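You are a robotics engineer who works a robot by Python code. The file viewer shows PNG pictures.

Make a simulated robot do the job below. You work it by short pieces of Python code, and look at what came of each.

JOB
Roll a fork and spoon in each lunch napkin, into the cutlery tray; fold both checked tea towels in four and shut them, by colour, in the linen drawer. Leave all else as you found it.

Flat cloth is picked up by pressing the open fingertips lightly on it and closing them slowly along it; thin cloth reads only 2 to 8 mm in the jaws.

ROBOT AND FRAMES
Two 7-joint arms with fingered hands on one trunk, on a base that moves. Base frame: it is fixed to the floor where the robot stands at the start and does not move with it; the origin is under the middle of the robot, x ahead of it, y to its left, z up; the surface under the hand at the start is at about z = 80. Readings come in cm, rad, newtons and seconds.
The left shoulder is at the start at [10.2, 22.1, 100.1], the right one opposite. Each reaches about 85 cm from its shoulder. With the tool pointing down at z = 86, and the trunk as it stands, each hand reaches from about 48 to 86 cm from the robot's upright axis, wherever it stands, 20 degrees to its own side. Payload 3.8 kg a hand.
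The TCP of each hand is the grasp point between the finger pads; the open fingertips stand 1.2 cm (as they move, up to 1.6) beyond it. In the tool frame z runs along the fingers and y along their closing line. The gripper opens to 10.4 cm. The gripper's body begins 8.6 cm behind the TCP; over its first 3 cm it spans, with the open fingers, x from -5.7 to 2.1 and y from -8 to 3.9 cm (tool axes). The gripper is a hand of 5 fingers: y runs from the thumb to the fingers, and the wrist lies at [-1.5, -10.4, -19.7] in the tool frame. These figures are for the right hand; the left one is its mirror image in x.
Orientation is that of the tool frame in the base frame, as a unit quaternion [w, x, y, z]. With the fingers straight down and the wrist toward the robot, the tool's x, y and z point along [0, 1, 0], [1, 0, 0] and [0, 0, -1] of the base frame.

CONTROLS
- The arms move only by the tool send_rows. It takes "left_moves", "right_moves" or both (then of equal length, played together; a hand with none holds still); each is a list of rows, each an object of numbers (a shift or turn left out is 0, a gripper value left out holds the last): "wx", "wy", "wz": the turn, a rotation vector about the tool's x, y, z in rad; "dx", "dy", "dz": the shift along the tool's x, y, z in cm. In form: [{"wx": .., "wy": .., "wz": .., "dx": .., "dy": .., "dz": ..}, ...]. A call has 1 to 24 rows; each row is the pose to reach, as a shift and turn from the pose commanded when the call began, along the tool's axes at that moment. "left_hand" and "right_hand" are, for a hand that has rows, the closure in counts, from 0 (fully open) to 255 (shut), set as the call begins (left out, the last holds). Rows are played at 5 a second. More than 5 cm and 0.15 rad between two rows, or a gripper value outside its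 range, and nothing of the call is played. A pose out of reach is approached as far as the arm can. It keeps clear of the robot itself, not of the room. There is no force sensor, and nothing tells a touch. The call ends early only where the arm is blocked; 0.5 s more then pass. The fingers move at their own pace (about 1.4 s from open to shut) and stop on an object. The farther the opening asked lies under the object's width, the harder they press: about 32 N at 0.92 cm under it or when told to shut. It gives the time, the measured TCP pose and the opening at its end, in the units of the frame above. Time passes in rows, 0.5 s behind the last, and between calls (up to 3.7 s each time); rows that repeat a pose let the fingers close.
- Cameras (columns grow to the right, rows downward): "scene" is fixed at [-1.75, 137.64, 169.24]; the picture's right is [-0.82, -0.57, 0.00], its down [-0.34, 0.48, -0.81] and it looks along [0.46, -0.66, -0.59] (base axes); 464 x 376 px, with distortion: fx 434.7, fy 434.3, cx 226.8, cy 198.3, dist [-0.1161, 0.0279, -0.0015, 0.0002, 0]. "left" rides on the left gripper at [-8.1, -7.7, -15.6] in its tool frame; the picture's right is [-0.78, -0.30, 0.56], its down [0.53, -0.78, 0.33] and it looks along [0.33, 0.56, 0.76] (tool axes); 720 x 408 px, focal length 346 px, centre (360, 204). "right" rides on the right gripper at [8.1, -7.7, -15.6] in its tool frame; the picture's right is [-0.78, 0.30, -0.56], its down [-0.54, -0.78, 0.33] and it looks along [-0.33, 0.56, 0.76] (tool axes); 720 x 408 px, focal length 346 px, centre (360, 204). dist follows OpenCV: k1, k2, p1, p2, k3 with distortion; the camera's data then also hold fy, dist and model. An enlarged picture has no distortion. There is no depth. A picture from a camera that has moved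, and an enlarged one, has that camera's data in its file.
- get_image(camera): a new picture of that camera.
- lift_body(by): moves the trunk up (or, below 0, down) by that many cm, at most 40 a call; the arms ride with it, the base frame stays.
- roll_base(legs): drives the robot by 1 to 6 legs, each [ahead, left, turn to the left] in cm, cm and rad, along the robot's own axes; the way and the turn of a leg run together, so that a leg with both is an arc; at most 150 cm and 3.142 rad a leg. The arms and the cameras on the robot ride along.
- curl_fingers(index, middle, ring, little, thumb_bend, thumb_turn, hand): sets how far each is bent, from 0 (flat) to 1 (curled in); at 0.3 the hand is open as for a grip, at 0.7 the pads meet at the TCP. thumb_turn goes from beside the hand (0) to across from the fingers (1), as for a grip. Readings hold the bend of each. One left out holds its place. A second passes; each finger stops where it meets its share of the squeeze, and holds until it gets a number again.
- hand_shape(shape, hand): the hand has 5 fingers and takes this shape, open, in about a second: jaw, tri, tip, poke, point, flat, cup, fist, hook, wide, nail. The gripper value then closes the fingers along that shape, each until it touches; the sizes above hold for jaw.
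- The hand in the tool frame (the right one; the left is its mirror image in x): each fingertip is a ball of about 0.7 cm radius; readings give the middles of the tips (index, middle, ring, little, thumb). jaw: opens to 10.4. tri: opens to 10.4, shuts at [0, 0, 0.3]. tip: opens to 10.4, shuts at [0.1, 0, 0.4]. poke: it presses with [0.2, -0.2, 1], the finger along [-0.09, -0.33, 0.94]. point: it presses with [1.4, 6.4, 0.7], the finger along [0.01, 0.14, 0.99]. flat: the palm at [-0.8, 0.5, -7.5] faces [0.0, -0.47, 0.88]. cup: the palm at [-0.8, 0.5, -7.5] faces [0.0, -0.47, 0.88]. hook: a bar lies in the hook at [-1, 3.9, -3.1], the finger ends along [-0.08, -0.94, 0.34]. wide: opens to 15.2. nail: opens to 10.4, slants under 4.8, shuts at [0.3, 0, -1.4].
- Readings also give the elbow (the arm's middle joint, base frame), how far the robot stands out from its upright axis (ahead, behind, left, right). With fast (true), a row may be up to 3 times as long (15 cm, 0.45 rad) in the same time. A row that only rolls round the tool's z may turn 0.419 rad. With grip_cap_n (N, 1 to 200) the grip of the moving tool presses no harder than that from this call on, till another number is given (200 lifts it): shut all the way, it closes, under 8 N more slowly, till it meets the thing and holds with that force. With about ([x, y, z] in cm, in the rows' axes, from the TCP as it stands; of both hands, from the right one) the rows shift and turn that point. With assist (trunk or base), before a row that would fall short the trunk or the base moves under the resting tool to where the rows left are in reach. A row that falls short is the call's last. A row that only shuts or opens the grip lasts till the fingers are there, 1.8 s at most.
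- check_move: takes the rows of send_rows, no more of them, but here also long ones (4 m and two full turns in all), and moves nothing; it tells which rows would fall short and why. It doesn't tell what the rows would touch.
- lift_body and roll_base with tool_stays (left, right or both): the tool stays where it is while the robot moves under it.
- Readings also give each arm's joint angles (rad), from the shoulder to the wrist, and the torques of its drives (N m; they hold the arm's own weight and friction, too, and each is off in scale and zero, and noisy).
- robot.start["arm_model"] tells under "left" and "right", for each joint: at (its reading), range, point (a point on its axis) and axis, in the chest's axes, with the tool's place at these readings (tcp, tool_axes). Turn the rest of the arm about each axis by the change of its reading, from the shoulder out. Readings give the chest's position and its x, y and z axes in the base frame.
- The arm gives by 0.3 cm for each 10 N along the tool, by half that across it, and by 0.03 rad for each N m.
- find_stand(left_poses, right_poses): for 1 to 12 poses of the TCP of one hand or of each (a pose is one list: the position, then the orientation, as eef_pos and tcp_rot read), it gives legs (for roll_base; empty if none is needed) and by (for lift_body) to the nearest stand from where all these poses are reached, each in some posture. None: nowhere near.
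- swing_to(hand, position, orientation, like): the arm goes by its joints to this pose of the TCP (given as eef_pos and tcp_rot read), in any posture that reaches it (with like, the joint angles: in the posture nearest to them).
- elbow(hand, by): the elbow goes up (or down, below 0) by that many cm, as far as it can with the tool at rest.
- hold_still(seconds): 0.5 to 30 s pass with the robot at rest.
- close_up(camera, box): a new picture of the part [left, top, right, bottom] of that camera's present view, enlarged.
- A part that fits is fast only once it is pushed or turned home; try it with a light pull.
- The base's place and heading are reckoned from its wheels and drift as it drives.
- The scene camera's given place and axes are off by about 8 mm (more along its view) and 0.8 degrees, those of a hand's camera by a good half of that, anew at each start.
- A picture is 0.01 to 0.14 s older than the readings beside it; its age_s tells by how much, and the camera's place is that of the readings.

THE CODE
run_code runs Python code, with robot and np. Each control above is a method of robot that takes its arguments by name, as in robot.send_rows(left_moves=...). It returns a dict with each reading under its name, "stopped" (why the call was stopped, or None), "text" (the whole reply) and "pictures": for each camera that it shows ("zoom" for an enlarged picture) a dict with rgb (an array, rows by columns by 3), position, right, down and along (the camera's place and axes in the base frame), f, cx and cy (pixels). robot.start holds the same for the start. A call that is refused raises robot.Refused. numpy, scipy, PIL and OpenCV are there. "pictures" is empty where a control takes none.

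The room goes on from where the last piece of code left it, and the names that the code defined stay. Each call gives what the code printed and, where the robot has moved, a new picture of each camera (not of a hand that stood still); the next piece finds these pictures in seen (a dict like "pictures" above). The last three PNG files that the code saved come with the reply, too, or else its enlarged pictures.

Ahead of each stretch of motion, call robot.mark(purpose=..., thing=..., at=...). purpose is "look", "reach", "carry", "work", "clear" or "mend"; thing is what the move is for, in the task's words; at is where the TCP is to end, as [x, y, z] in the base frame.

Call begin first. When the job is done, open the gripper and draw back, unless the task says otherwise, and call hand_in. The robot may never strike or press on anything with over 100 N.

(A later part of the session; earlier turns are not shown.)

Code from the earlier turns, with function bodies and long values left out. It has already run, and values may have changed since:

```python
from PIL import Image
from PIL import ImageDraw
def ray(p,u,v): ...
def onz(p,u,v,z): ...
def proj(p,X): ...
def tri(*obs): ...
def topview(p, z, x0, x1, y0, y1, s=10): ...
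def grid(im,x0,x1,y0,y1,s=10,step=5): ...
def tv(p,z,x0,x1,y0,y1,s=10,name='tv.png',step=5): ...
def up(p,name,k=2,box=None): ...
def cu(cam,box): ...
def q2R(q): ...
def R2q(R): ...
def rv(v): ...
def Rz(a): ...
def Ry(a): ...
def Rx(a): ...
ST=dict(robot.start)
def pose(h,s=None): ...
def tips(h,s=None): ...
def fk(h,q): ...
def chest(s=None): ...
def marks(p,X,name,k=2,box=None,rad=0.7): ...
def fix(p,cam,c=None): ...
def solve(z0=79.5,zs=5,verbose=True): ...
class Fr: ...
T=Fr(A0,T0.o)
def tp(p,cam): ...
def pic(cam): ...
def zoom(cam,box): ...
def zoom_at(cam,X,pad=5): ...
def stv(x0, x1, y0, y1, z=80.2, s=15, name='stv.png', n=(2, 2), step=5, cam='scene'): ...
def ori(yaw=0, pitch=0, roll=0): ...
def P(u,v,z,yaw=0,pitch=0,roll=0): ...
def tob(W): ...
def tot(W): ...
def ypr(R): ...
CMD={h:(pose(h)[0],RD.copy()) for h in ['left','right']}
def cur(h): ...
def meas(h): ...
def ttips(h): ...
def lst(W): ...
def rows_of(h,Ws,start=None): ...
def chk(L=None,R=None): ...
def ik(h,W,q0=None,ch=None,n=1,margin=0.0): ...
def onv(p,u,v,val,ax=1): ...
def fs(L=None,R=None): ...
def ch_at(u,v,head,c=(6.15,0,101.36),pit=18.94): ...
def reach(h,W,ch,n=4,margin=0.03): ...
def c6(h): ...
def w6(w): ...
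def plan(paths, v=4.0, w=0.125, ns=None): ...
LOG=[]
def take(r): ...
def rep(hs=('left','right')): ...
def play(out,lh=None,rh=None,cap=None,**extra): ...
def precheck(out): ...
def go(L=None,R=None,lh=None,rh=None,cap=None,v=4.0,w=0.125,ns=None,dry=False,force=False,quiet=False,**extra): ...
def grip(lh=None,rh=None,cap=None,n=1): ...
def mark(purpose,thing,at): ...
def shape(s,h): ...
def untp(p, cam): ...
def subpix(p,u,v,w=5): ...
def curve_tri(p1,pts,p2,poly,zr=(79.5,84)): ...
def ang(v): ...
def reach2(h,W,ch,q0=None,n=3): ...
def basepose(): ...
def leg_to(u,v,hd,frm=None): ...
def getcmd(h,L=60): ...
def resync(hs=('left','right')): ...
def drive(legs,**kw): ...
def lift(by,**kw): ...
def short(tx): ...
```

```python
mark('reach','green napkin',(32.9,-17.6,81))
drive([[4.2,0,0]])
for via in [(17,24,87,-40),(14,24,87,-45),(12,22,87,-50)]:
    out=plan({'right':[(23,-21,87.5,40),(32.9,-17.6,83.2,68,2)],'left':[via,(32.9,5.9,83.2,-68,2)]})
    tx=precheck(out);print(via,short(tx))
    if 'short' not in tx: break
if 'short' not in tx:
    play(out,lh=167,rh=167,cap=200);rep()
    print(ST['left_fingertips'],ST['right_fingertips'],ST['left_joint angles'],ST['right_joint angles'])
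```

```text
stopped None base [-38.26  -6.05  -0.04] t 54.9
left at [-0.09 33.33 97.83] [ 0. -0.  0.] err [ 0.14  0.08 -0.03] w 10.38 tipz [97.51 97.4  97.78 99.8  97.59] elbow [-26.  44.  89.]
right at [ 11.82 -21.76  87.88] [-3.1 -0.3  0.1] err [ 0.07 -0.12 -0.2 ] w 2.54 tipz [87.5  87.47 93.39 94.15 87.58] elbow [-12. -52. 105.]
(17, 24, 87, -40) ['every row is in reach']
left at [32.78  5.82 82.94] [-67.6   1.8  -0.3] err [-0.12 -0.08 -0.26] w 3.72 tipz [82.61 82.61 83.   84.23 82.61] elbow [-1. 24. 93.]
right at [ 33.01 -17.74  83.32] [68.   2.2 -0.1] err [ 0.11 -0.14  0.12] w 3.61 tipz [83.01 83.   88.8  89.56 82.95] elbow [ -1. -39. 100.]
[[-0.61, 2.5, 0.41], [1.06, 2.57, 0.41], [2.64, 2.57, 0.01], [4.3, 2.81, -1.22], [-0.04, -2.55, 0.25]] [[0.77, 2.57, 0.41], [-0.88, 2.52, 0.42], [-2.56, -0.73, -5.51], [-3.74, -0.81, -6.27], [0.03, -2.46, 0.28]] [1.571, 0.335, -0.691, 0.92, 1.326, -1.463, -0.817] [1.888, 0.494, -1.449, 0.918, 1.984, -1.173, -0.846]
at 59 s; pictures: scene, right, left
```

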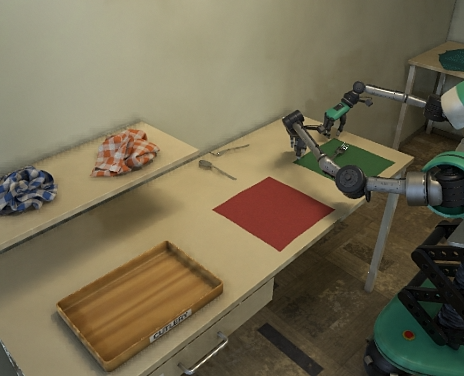

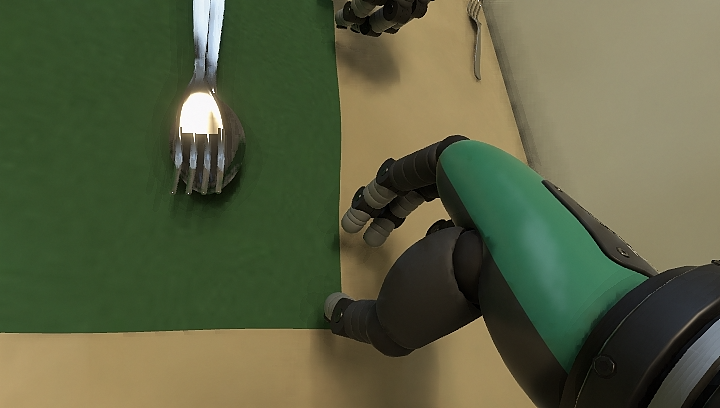

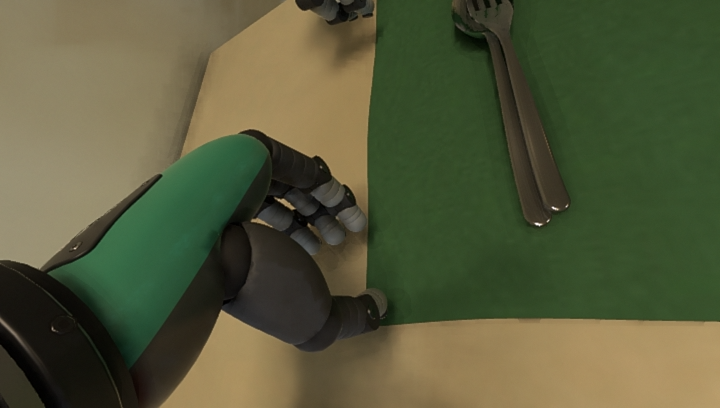

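```python
def land(h,z=80.1):
    t=ttips(h)[[0,1,4]].copy();t[:,2]=z;return t
def tvm(p,z,x0,x1,y0,y1,s,X=None,step=5,rad=0.6):
    I=grid(topview(p,z,x0,x1,y0,y1,s),x0,x1,y0,y1,s,step);d=ImageDraw.Draw(I)
    for x in ([] if X is None else X):
        a,b=(y1-x[1])*s,(x1-x[0])*s;d.ellipse([a-rad*s,b-rad*s,a+rad*s,b+rad*s],outline=(255,255,0))
    return I
def side(ims,name):
    W=sum(i.width for i in ims);H=max(i.height for i in ims);I=Image.new('RGB',(W,H));x=0
    for i in ims: I.paste(i,(x,0));x+=i.width
    I.save(name)
side([tvm(pic('left'),80.07,18,38,-6,14,28,land('left')),tvm(pic('right'),80.07,18,38,-26,-6,28,land('right'))],'a.png')
print(land('left'),land('right'))
```

```text
[[33.17  3.27 80.1 ]
 [34.74  3.84 80.1 ]
 [31.77  8.16 80.1 ]] [[ 33.26 -15.06  80.1 ]
 [ 34.77 -15.72  80.1 ]
 [ 32.07 -20.    80.1 ]]
at 59 s; pictures: a.png
```

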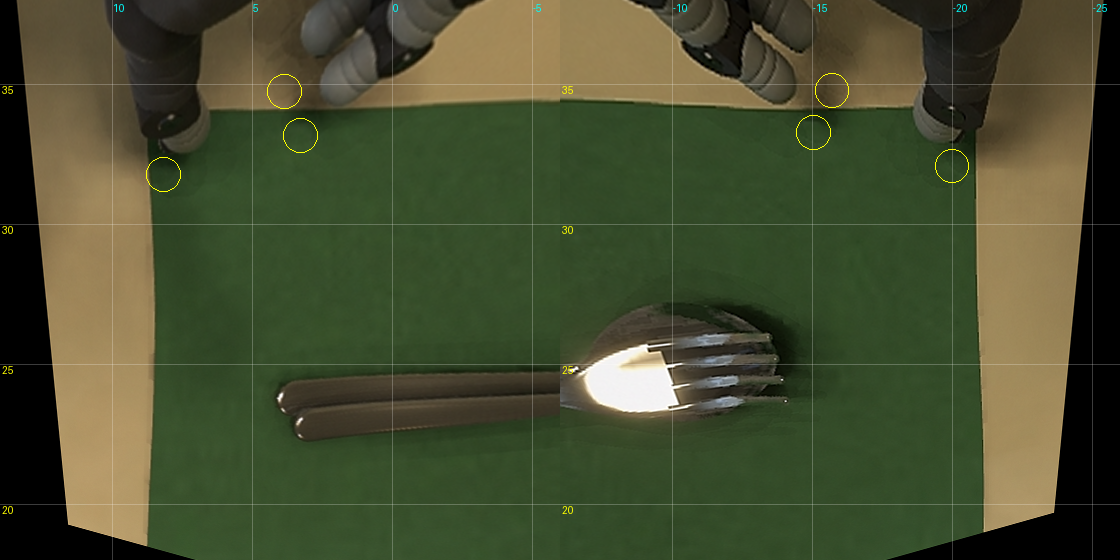

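```python
go(L=[(32.9,5.55,80.95,-68,2)],R=[(32.7,-17.4,80.8,68,2)],v=0.9)
print(ST['left_fingertips'],ST['right_fingertips'])
print(ST['left_joint torques'],ST['right_joint torques'])
print(LOG[-2]['left_joint torques'],LOG[-2]['right_joint torques'])
```

```text
left at [32.75  5.68 81.31] [-67.7   1.8   0. ] err [-0.15  0.13  0.36] w 3.72 tipz [80.98 80.98 81.38 82.62 80.93] elbow [-1. 24. 92.]
right at [ 32.67 -17.43  81.35] [68.   2.1 -0.2] err [-0.03 -0.03  0.55] w 3.64 tipz [81.03 81.03 86.84 87.6  80.94] elbow [ -1. -40.  99.]
[[-0.61, 2.5, 0.41], [1.06, 2.57, 0.41], [2.64, 2.57, 0.01], [4.3, 2.81, -1.22], [0.03, -2.59, 0.3]] [[0.77, 2.57, 0.41], [-0.88, 2.52, 0.42], [-2.56, -0.73, -5.51], [-3.74, -0.81, -6.27], [-0.02, -2.63, 0.31]]
[20.61, -0.13, 1.67, 4.15, 0.16, 0.04, -0.15] [13.8, 0.42, 3.97, 0.1, 0.38, 0.48, -0.06]
[25.64, 1.54, 3.03, 7.06, 0.51, 0.37, -0.17] [16.93, 0.04, 5.85, -0.29, 0.64, 0.7, -0.21]
at 60 s; pictures: scene, right, left
```

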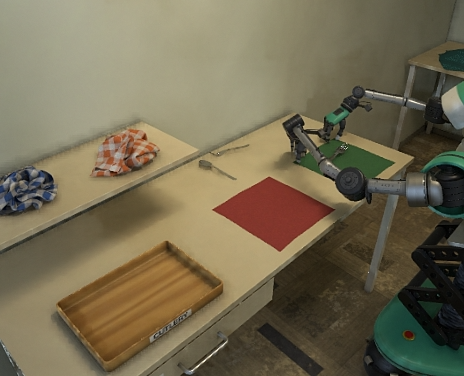

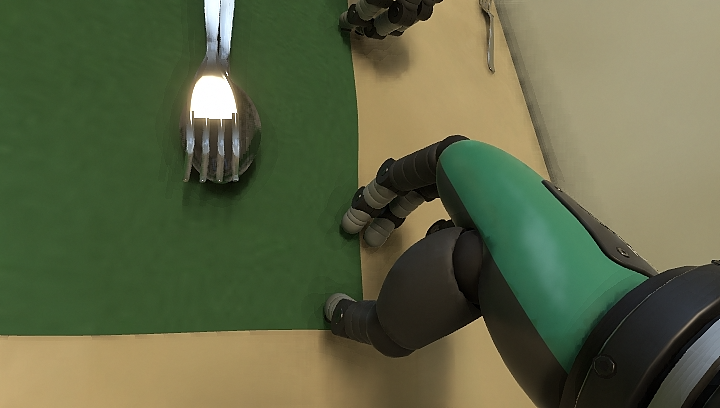

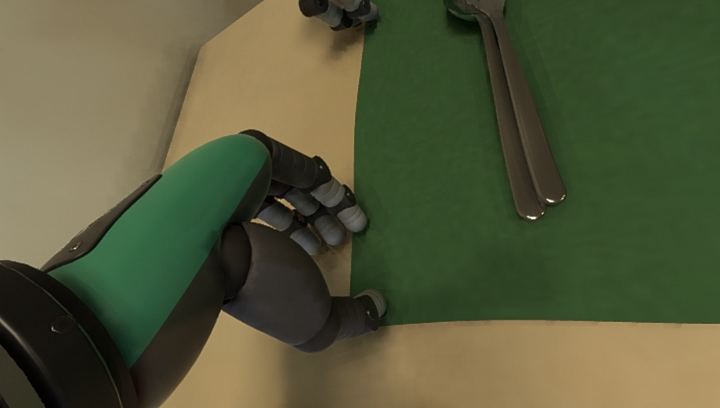

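```python
def fwd(w,d):
    w=w6(w).copy();w[:3]+=d*(Rz(w[3])@np.array([1.,0,0]));return w
L0=(32.9,5.55,80.88,-68,1);R0_=(32.7,-17.4,80.8,68,1)
for i,(c,d,pt) in enumerate([(195,0.45,1.0),(225,0.95,2.0),(255,1.4,3.0)]):
    a=fwd(L0,d);b=fwd(R0_,d);a[4]=b[4]=pt
    go(L=[a],R=[b],lh=c,rh=c,ns=[2])
    side([Image.fromarray(zoom('left',[280,170,460,350])['rgb']),Image.fromarray(zoom('right',[260,170,440,350])['rgb'])],f'c{i}.png')
print(ST['left_fingertips'],ST['right_fingertips'])
```

```text
left at [33.    5.09 81.11] [-68.    1.4  -0.2] err [-0.07 -0.04  0.23] w 1.52 tipz [80.88 81.07 81.12 82.31 81.21] elbow [-1. 23. 92.]
right at [ 32.97 -16.96  81.01] [68.   1.4  0.1] err [0.1  0.02 0.21] w 1.4 tipz [80.67 80.78 87.2  87.8  80.97] elbow [ -1. -39.  99.]
left at [33.18  4.6  81.12] [-68.    1.9   0.3] err [-0.08 -0.07  0.24] w 0.91 tipz [80.87 80.82 81.1  82.3  80.9 ] elbow [-0. 23. 93.]
right at [ 32.96 -16.48  81.3 ] [68.1  1.8 -0.4] err [-0.1   0.04  0.5 ] w 1.07 tipz [80.83 80.88 86.94 87.53 81.  ] elbow [ -1. -38.  99.]
left at [33.47  4.28 81.2 ] [-68.    2.9   0.1] err [0.05 0.02 0.32] w 0.14 tipz [80.88 81.1  81.16 82.39 81.2 ] elbow [-1. 23. 93.]
right at [ 33.27 -16.08  81.4 ] [68.   3.1 -0.5] err [0.05 0.02 0.6 ] w 0.01 tipz [81.01 80.89 86.84 87.58 81.03] elbow [ -1. -38.  99.]
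[[-0.65, 0.72, 0.36], [1.02, 0.17, 0.11], [2.72, 0.26, 0.06], [4.29, 0.45, -1.16], [-0.02, -0.47, -0.02]] [[1.0, 0.25, 0.4], [-0.91, 0.31, 0.54], [-2.46, -0.8, -5.47], [-3.58, -0.78, -6.2], [-0.01, -0.5, 0.34]]
at 64 s; pictures: scene, right, left, c0.png, c1.png, c2.png
```

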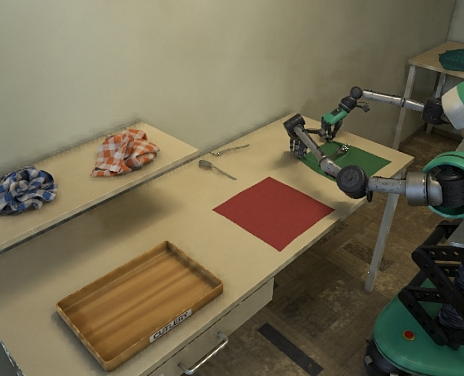

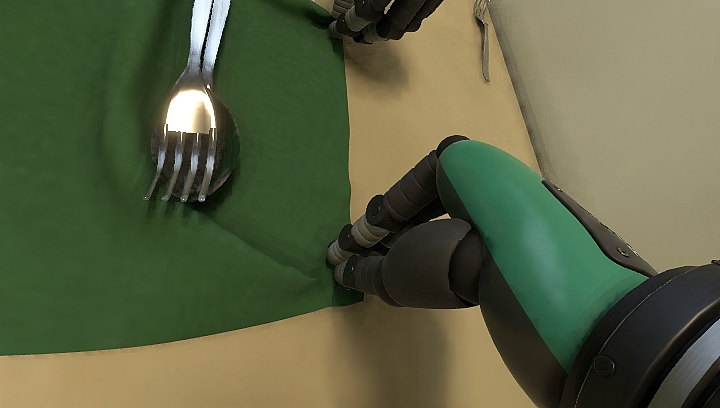

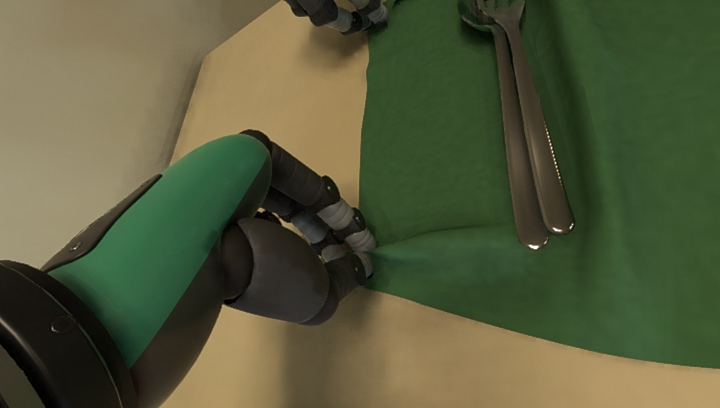

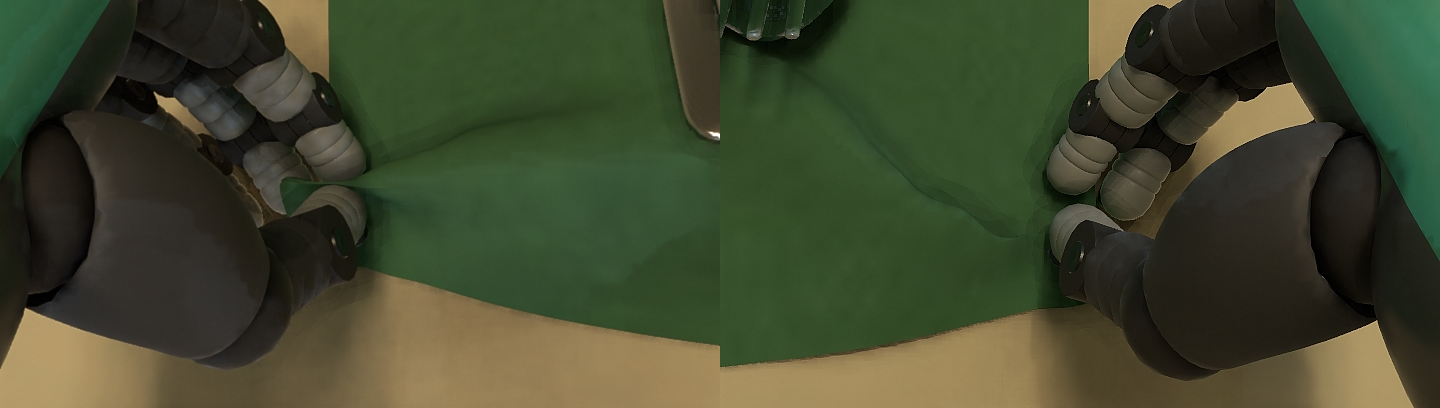

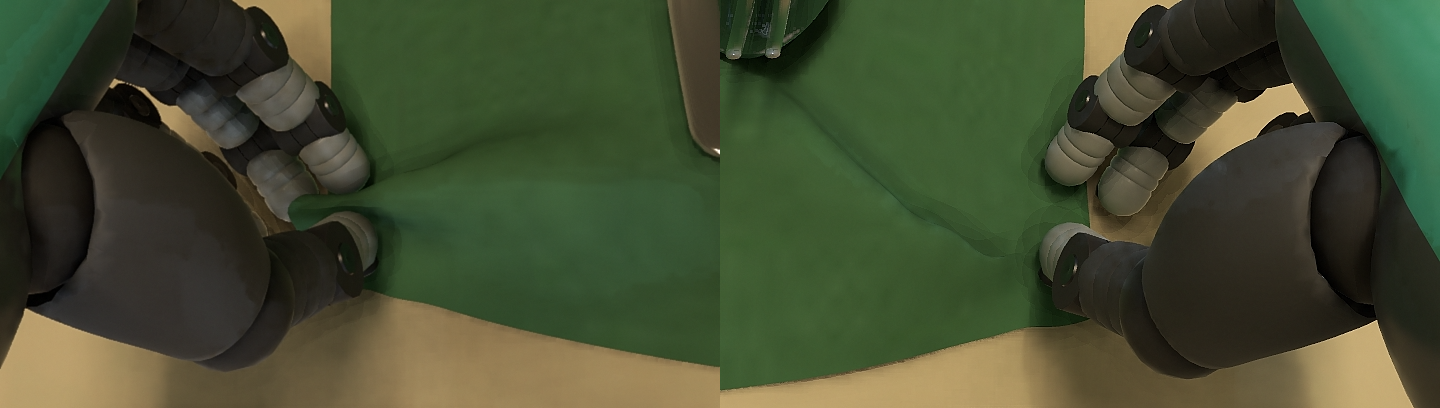

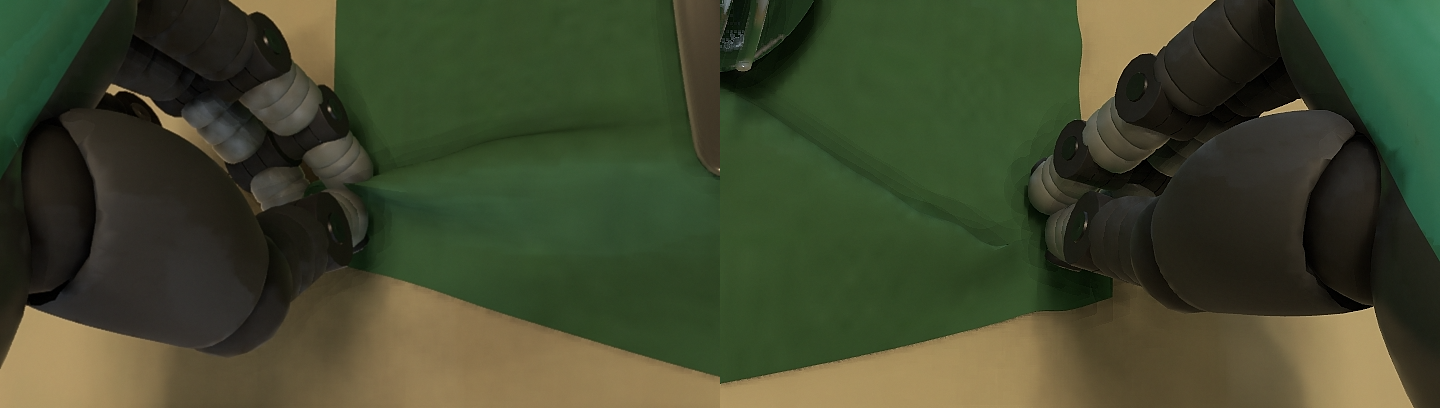

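```python
side([tvm(pic('left'),80.1,14,38,-8,14,26,land('left')),tvm(pic('right'),80.1,14,38,-26,-4,26,land('right'))],'a.png')
s=zoom('scene',[285,125,400,195]);up(s,'b.png',2)
p=zoom('right',[300,215,400,315]);up(p,'c.png',1.4)
```

```text
at 66 s; pictures: a.png, b.png, c.png
```

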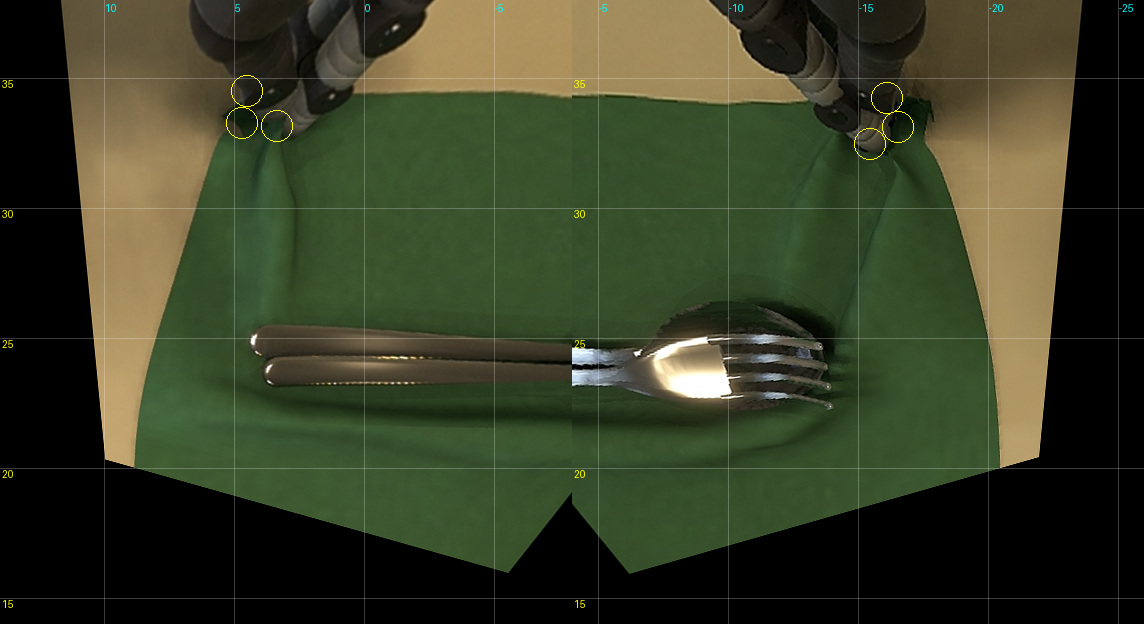

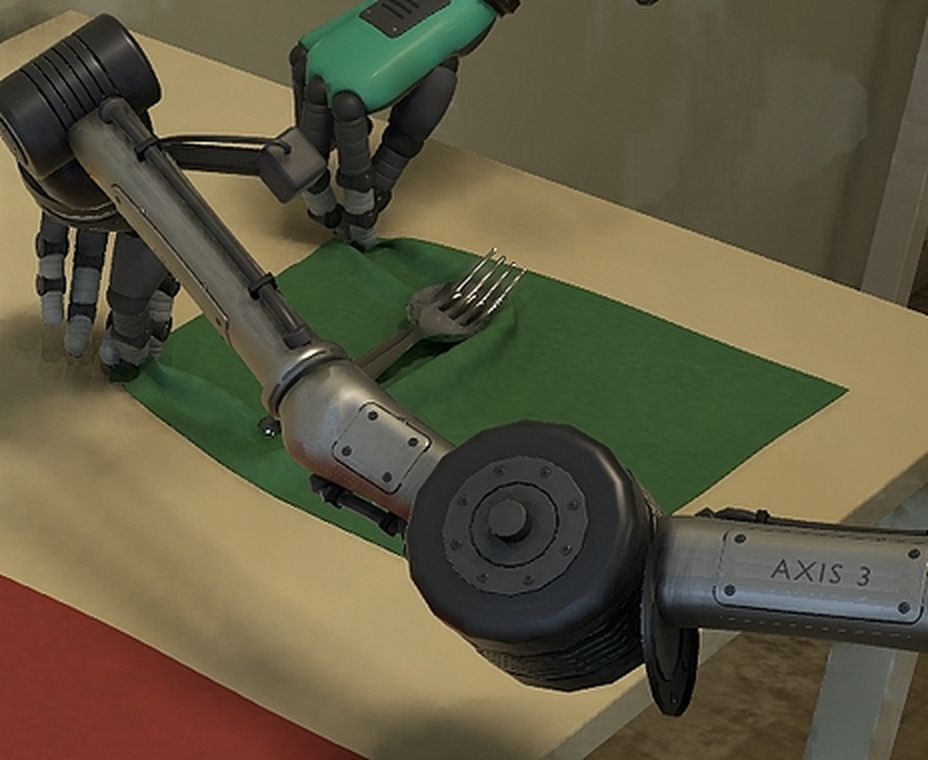

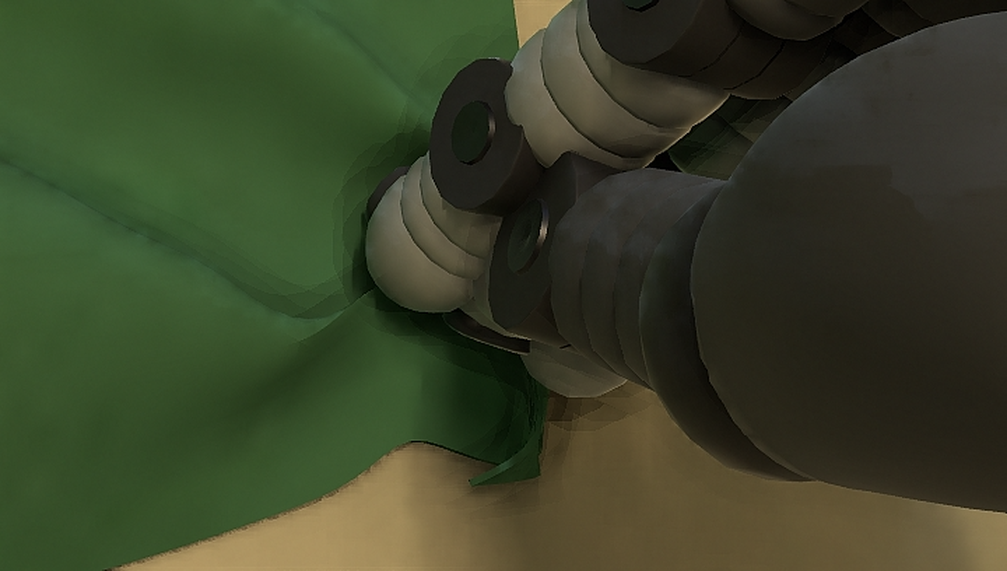

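```python
mark('mend','green napkin',(32.2,-15,81))
go(R=[(33.0,-16,82.0,68,2),(32.3,-15.2,83.0,72,1.5)],ns=[1,2])
grip(rh=120)
side([tvm(pic('right'),80.1,18,38,-26,-4,30,land('right'))],'a.png')
p=zoom('right',[200,130,480,400]);up(p,'c.png',1.4)
```

```text
right at [ 32.45 -15.32  83.03] [72.2  1.8 -0.1] err [ 0.15 -0.12  0.03] w 0.01 tipz [82.47 82.75 88.89 89.49 82.77] elbow [ -0. -37. 100.]
right at [ 32.37 -15.22  82.94] [72.2  1.8 -0. ] err [ 0.07 -0.02 -0.06] w 5.38 tipz [82.6  82.68 88.38 89.09 82.51] elbow [ -0. -37. 100.]
at 69 s; pictures: scene, right, a.png, c.png
```

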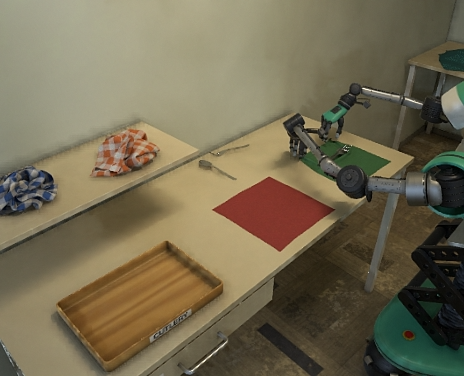

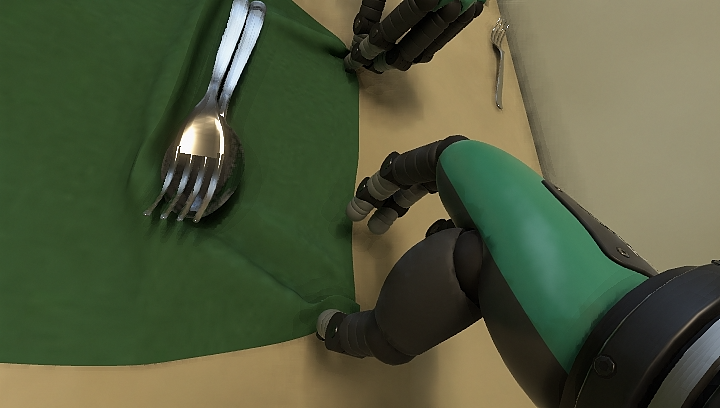

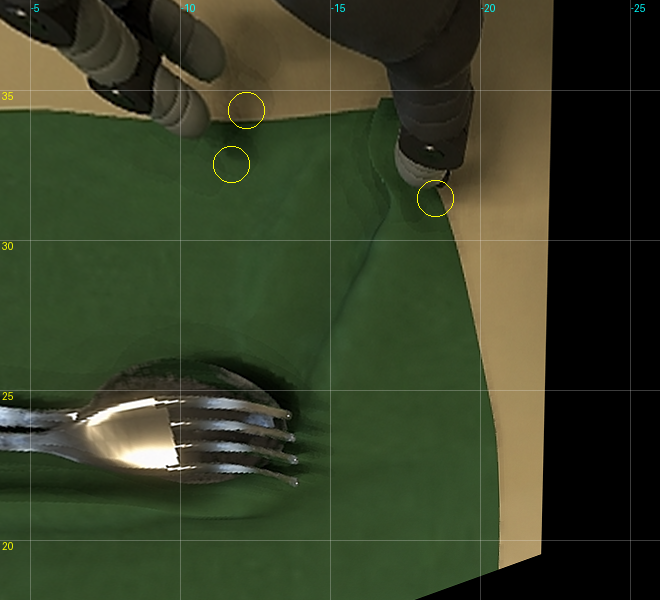

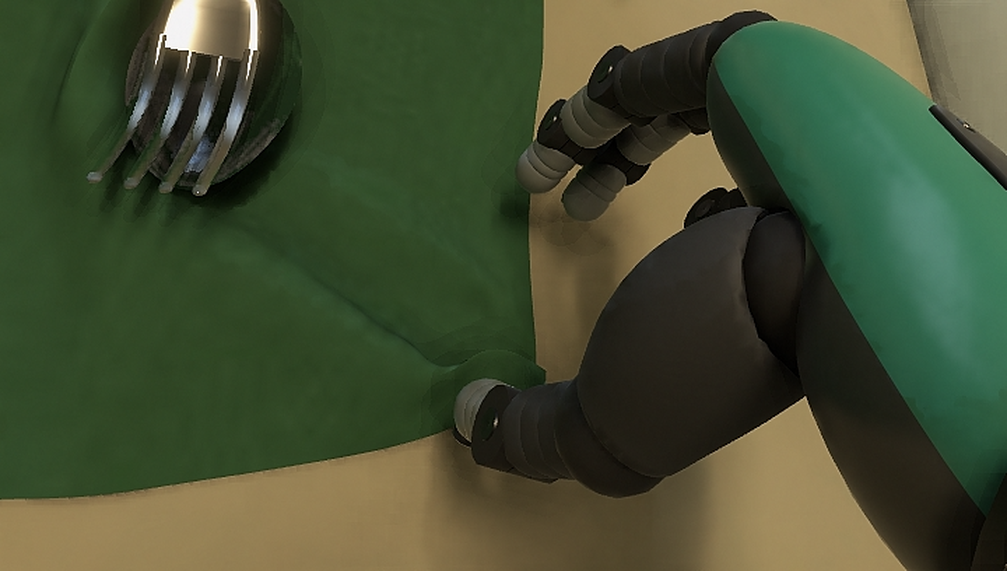

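```python
go(R=[(32.5,-15.8,81.05,84,1)],v=0.9)
go(R=[(32.5,-14.8,81.05,84,1.5)],rh=185,ns=[3])
p=zoom('right',[260,170,440,350]);up(p,'c0.png',1.4)
go(R=[(32.5,-14.2,81.05,84,2.5)],rh=255,ns=[4])
p=zoom('right',[260,170,440,350]);up(p,'c1.png',1.4)
print(ST['right_fingertips'])
```

```text
right at [ 32.51 -15.79  81.17] [84.1  0.8 -0.2] err [0.01 0.01 0.12] w 5.39 tipz [80.78 80.85 86.63 87.35 80.8 ] elbow [  1. -34.  99.]
right at [ 32.39 -14.88  81.02] [84.2  1.4 -0. ] err [-0.11 -0.08 -0.03] w 2.44 tipz [80.91 81.1  86.84 87.48 81.43] elbow [  1. -33.  99.]
right at [ 32.43 -14.33  81.19] [84.1  2.2  0.1] err [-0.07 -0.13  0.14] w 0.3 tipz [80.83 80.94 87.67 88.21 81.22] elbow [  1. -33.  99.]
[[0.9, 0.79, 0.39], [-0.78, 0.84, 0.28], [-2.53, -0.34, -6.5], [-3.67, -0.51, -7.05], [0.07, -0.21, -0.04]]
at 72 s; pictures: scene, right, c0.png, c1.png
```

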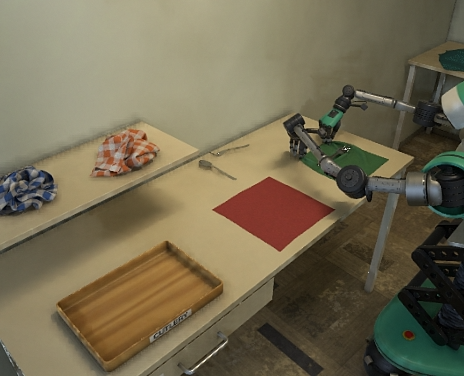

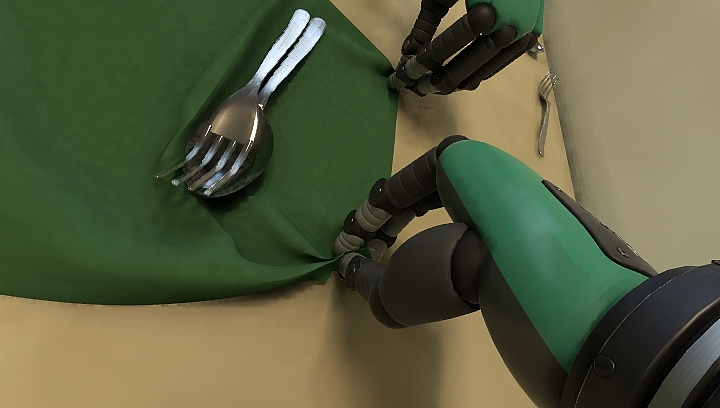

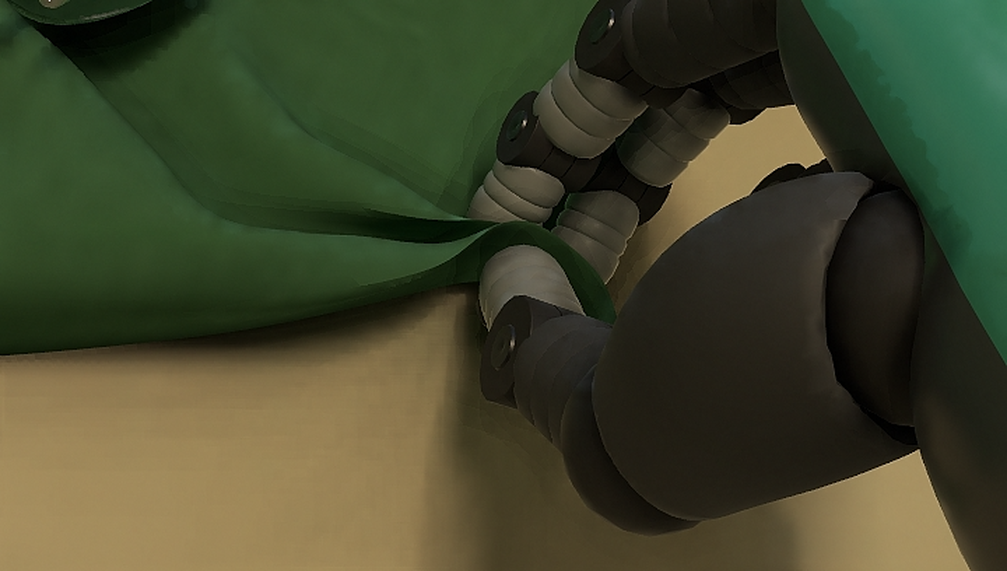

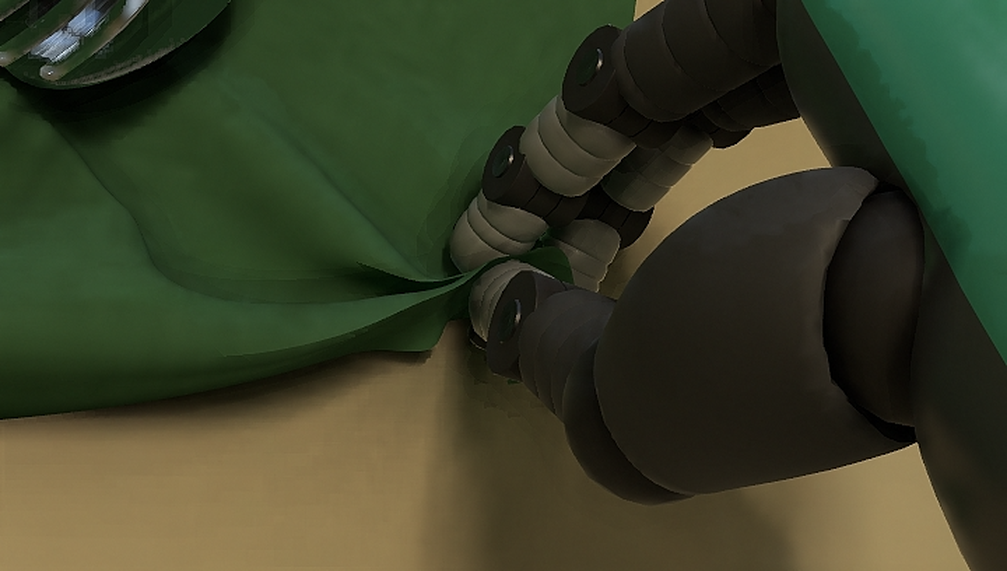

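```python
pl=pic('left');pr=pic('right')
side([tvm(pl,80.5,14,38,-12,12,24,land('left')),tvm(pr,81.3,14,38,-24,6,24,land('right'))],'a.png')
up(pl,'b.png',1.5)
print(ST['t'])
```

```text
72.4
at 72 s; pictures: a.png, b.png
```

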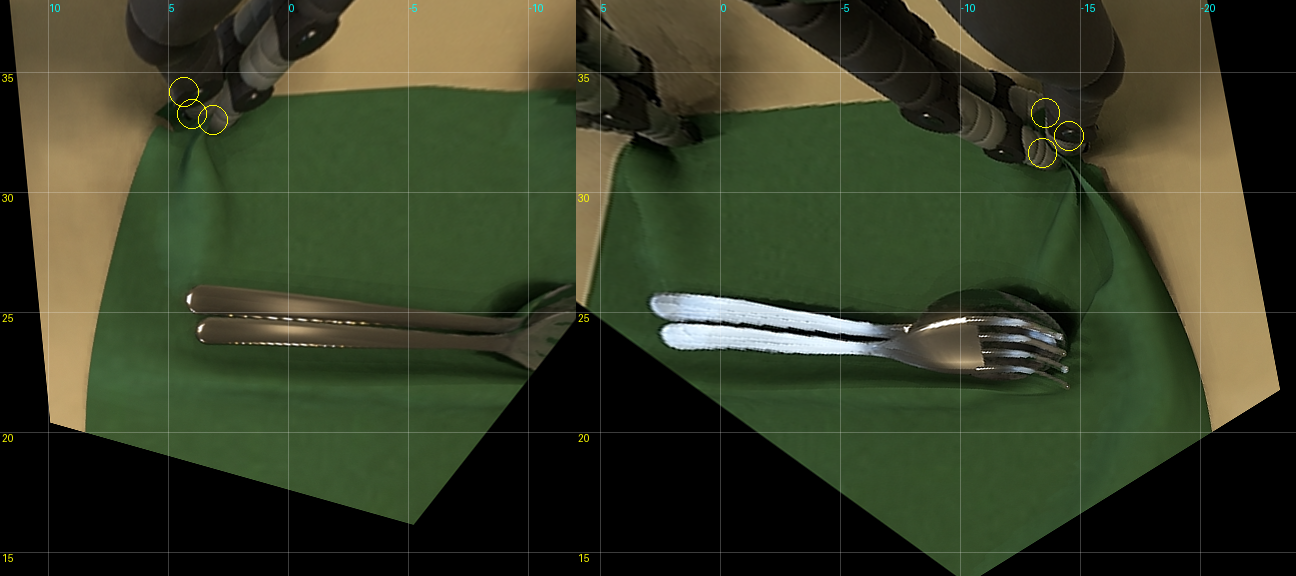

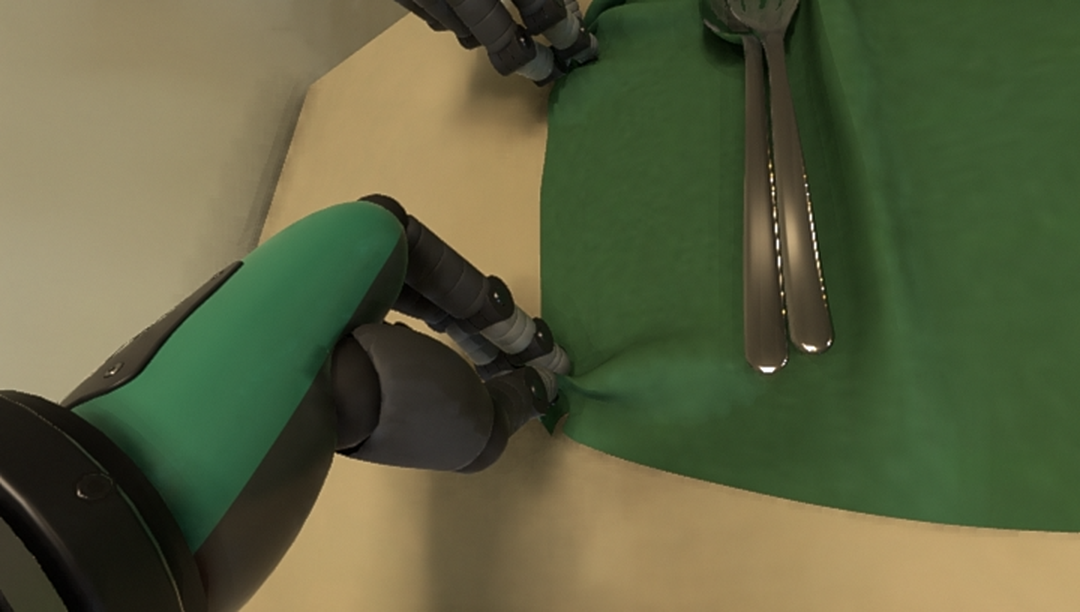

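```python
mark('work','green napkin',(19.8,-14.4,82.6))
go(L=[(31.3,4.2,84.6,-70,3,3),(26.3,4.1,87.0,-74,2,10)],R=[(30.4,-14.3,84.4,84,2,-3),(26,-14.4,86.8,82,2,-10)],v=1.5)
side([Image.fromarray(pic('left')['rgb']),Image.fromarray(pic('right')['rgb'])],'a.png')
s=zoom('scene',[285,115,400,195]);up(s,'b.png',2)
```

```text
left at [26.27  4.23 86.87] [-74.1   2.2   9.8] err [-0.03  0.13 -0.13] w 0.01 tipz [86.14 86.75 87.34 88.8  86.88] elbow [-3. 29. 90.]
right at [ 26.05 -14.61  86.71] [81.9  1.9 -9.8] err [ 0.05 -0.21 -0.09] w 0.07 tipz [86.22 86.69 93.53 94.26 86.69] elbow [ -4. -44. 101.]
at 75 s; pictures: scene, right, left, a.png, b.png
```

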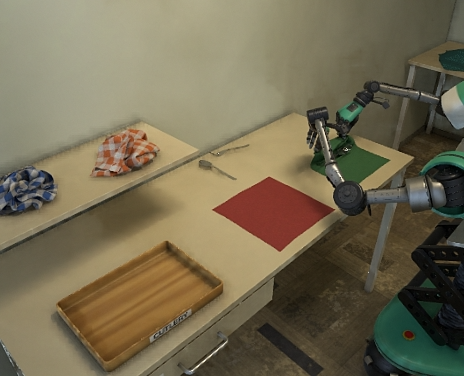

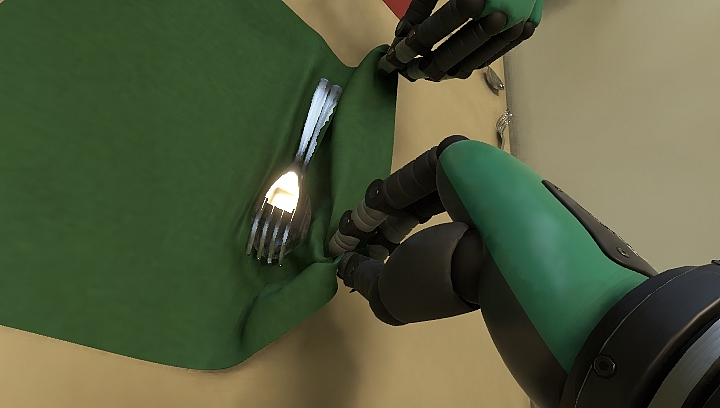

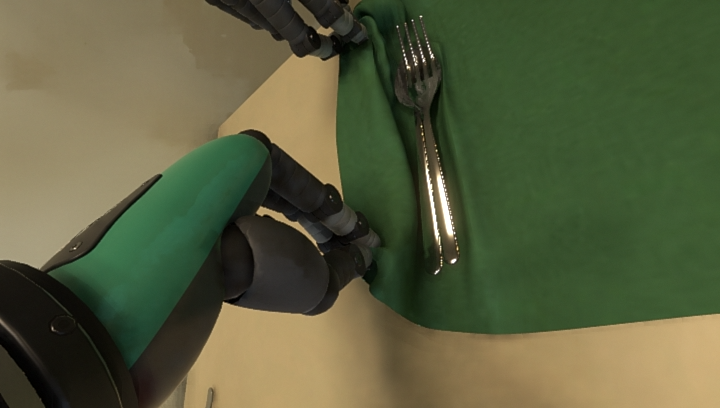

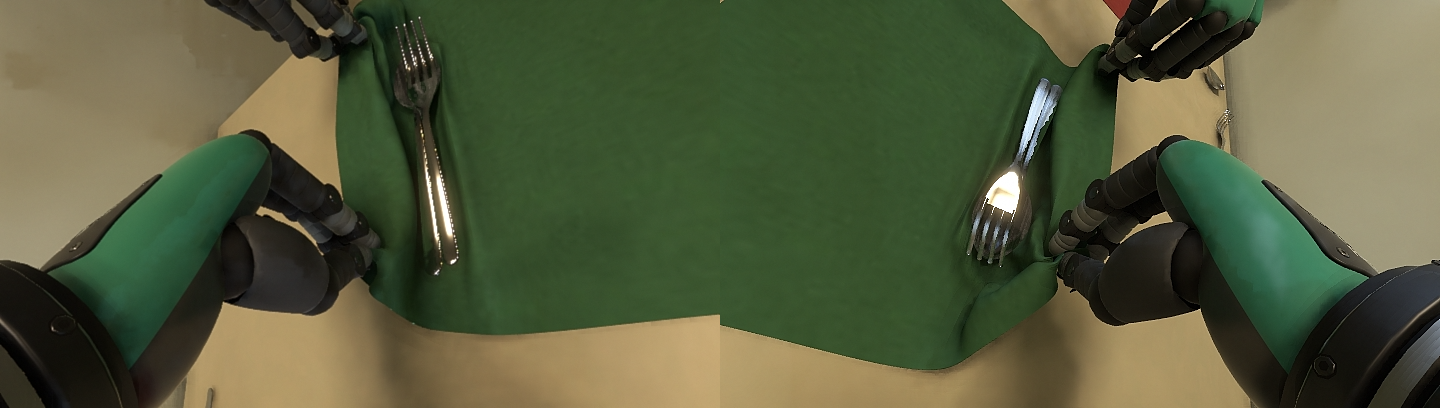

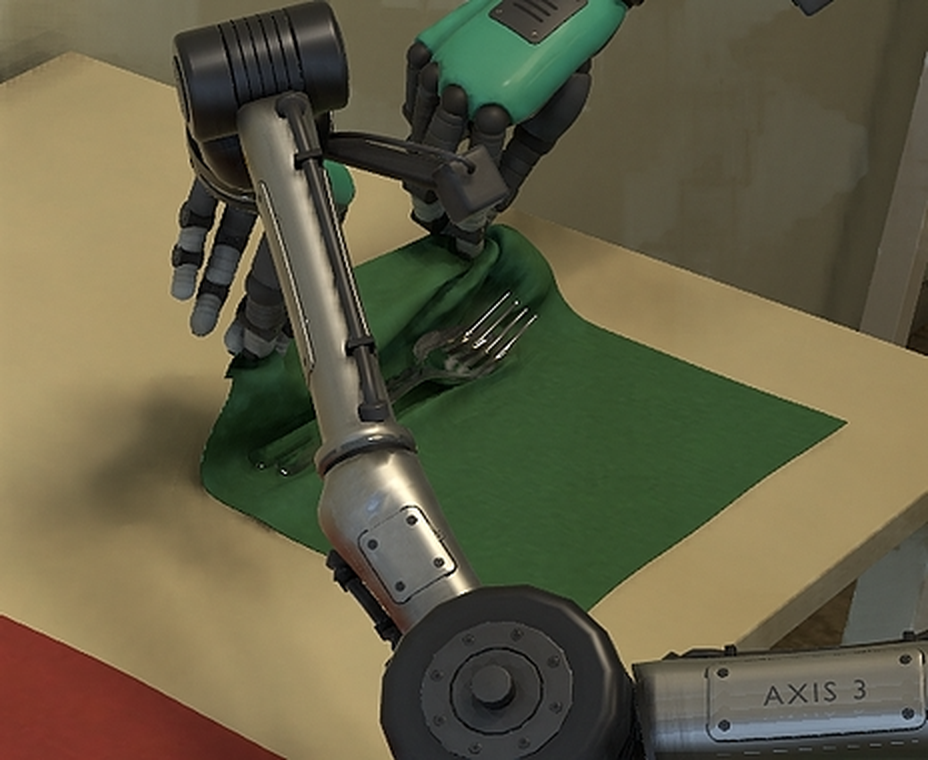

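```python
take(robot.elbow(hand='left',by=6))
go(L=[(21.8,4.3,86.0,-76,2,20),(18.6,4.4,82.8,-78,2,30)],R=[(21.8,-14.5,86.4,80,2,-20),(18.3,-14.5,83.2,78,2,-30)],v=1.5)
side([Image.fromarray(pic('left')['rgb']),Image.fromarray(pic('right')['rgb'])],'a.png')
s=zoom('scene',[285,115,400,195]);up(s,'b.png',2)
```

```text
left at [18.29  4.49 82.86] [-78.1   1.9  30. ] err [-0.31  0.09  0.06] w 0.01 tipz [81.95 83.02 84.21 86.07 82.79] elbow [-11.  40.  95.]
right at [ 18.28 -14.71  83.17] [ 78.1   2.2 -30.1] err [-0.02 -0.21 -0.03] w 0.06 tipz [82.29 83.52 90.04 91.08 83.06] elbow [-10. -51. 101.]
at 78 s; pictures: scene, right, left, a.png, b.png
```

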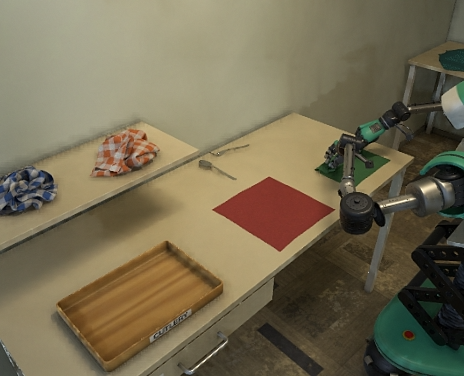

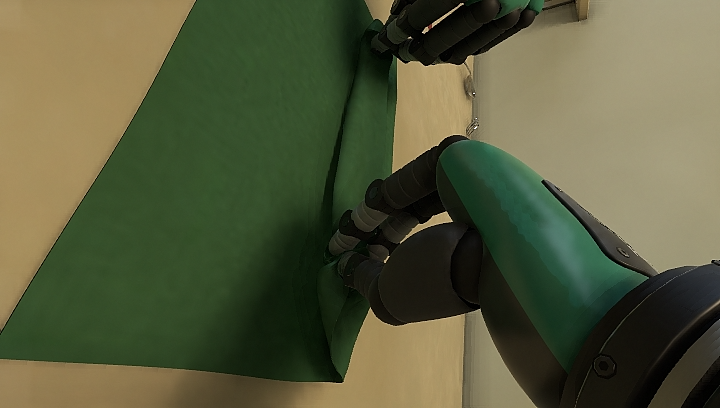

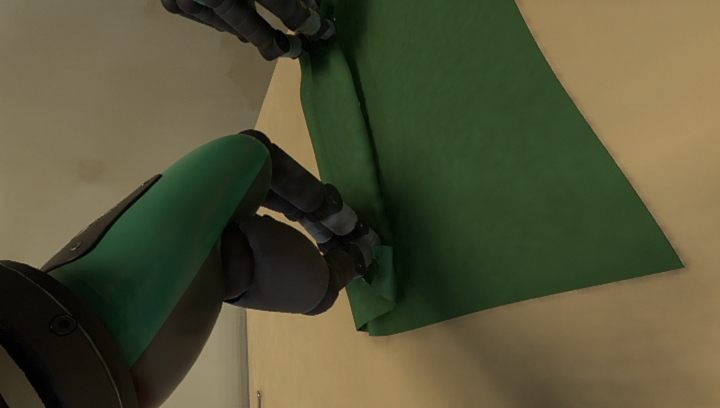

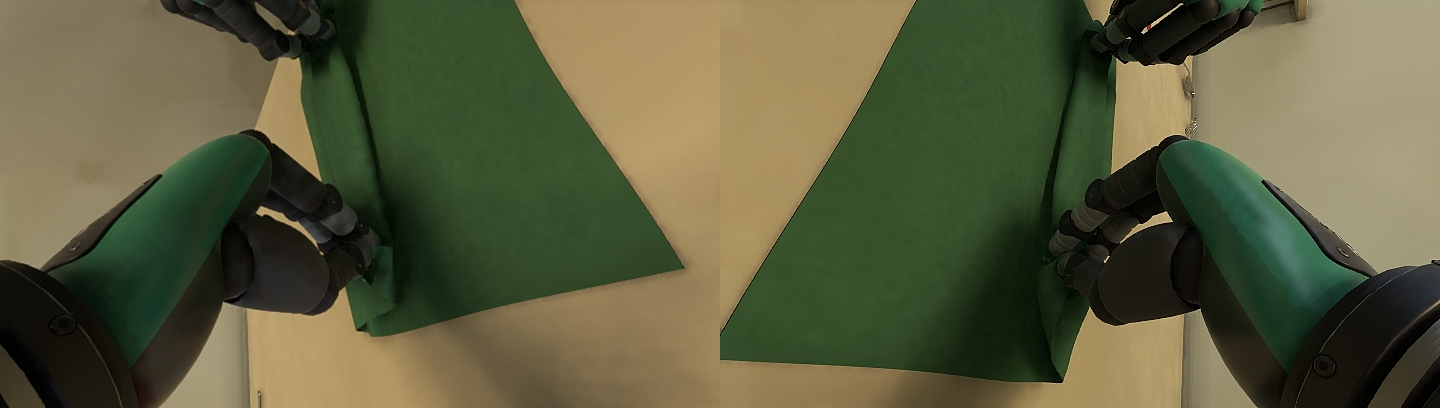

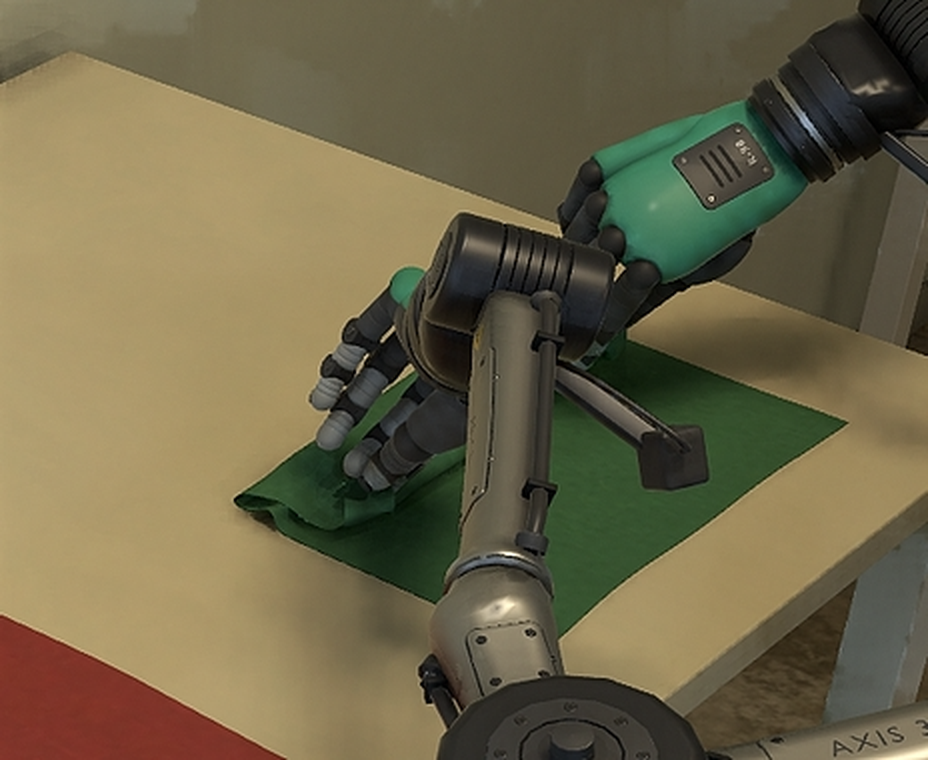

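```python
mark('clear','green napkin',(8,-17,85))
go(L=[(18.0,4.8,82.3,-78,2,30)],R=[(17.7,-14.9,82.5,78,2,-30)],lh=150,rh=150,ns=[3])
mark('reach','green napkin',(5.7,-16.5,83))
go(L=[(15,5,86,-78,2,20),(7,5,86,-80,1,0)],R=[(15,-15.5,86,78,2,-20),(7,-16.5,86,80,1,0)],lh=115,rh=115,v=3)
s=zoom('scene',[285,115,400,195]);up(s,'b.png',2)
side([tvm(pic('left'),80.2,0,32,-8,14,24,land('left')),tvm(pic('right'),80.2,0,32,-26,-4,24,land('right'))],'a.png')
```

```text
left at [18.05  4.96 82.15] [-78.    1.8  29.9] err [ 0.05  0.16 -0.15] w 4.36 tipz [81.56 82.38 83.64 85.41 81.83] elbow [-12.  40.  95.]
right at [ 17.73 -14.92  82.45] [ 78.   2. -30.] err [ 0.03 -0.02 -0.05] w 4.3 tipz [81.89 82.67 88.49 89.63 82.07] elbow [-11. -52. 100.]
left at [ 7.16  5.08 85.87] [-79.9   0.9   0.2] err [ 0.16  0.08 -0.13] w 5.46 tipz [85.46 85.59 85.92 87.21 85.5 ] elbow [-13.  41.  97.]
right at [  6.89 -16.53  85.89] [80.3  1.2 -0.1] err [-0.11 -0.03 -0.11] w 5.48 tipz [85.52 85.59 91.44 92.09 85.49] elbow [-13. -54. 101.]
at 81 s; pictures: scene, right, left, b.png, a.png
```

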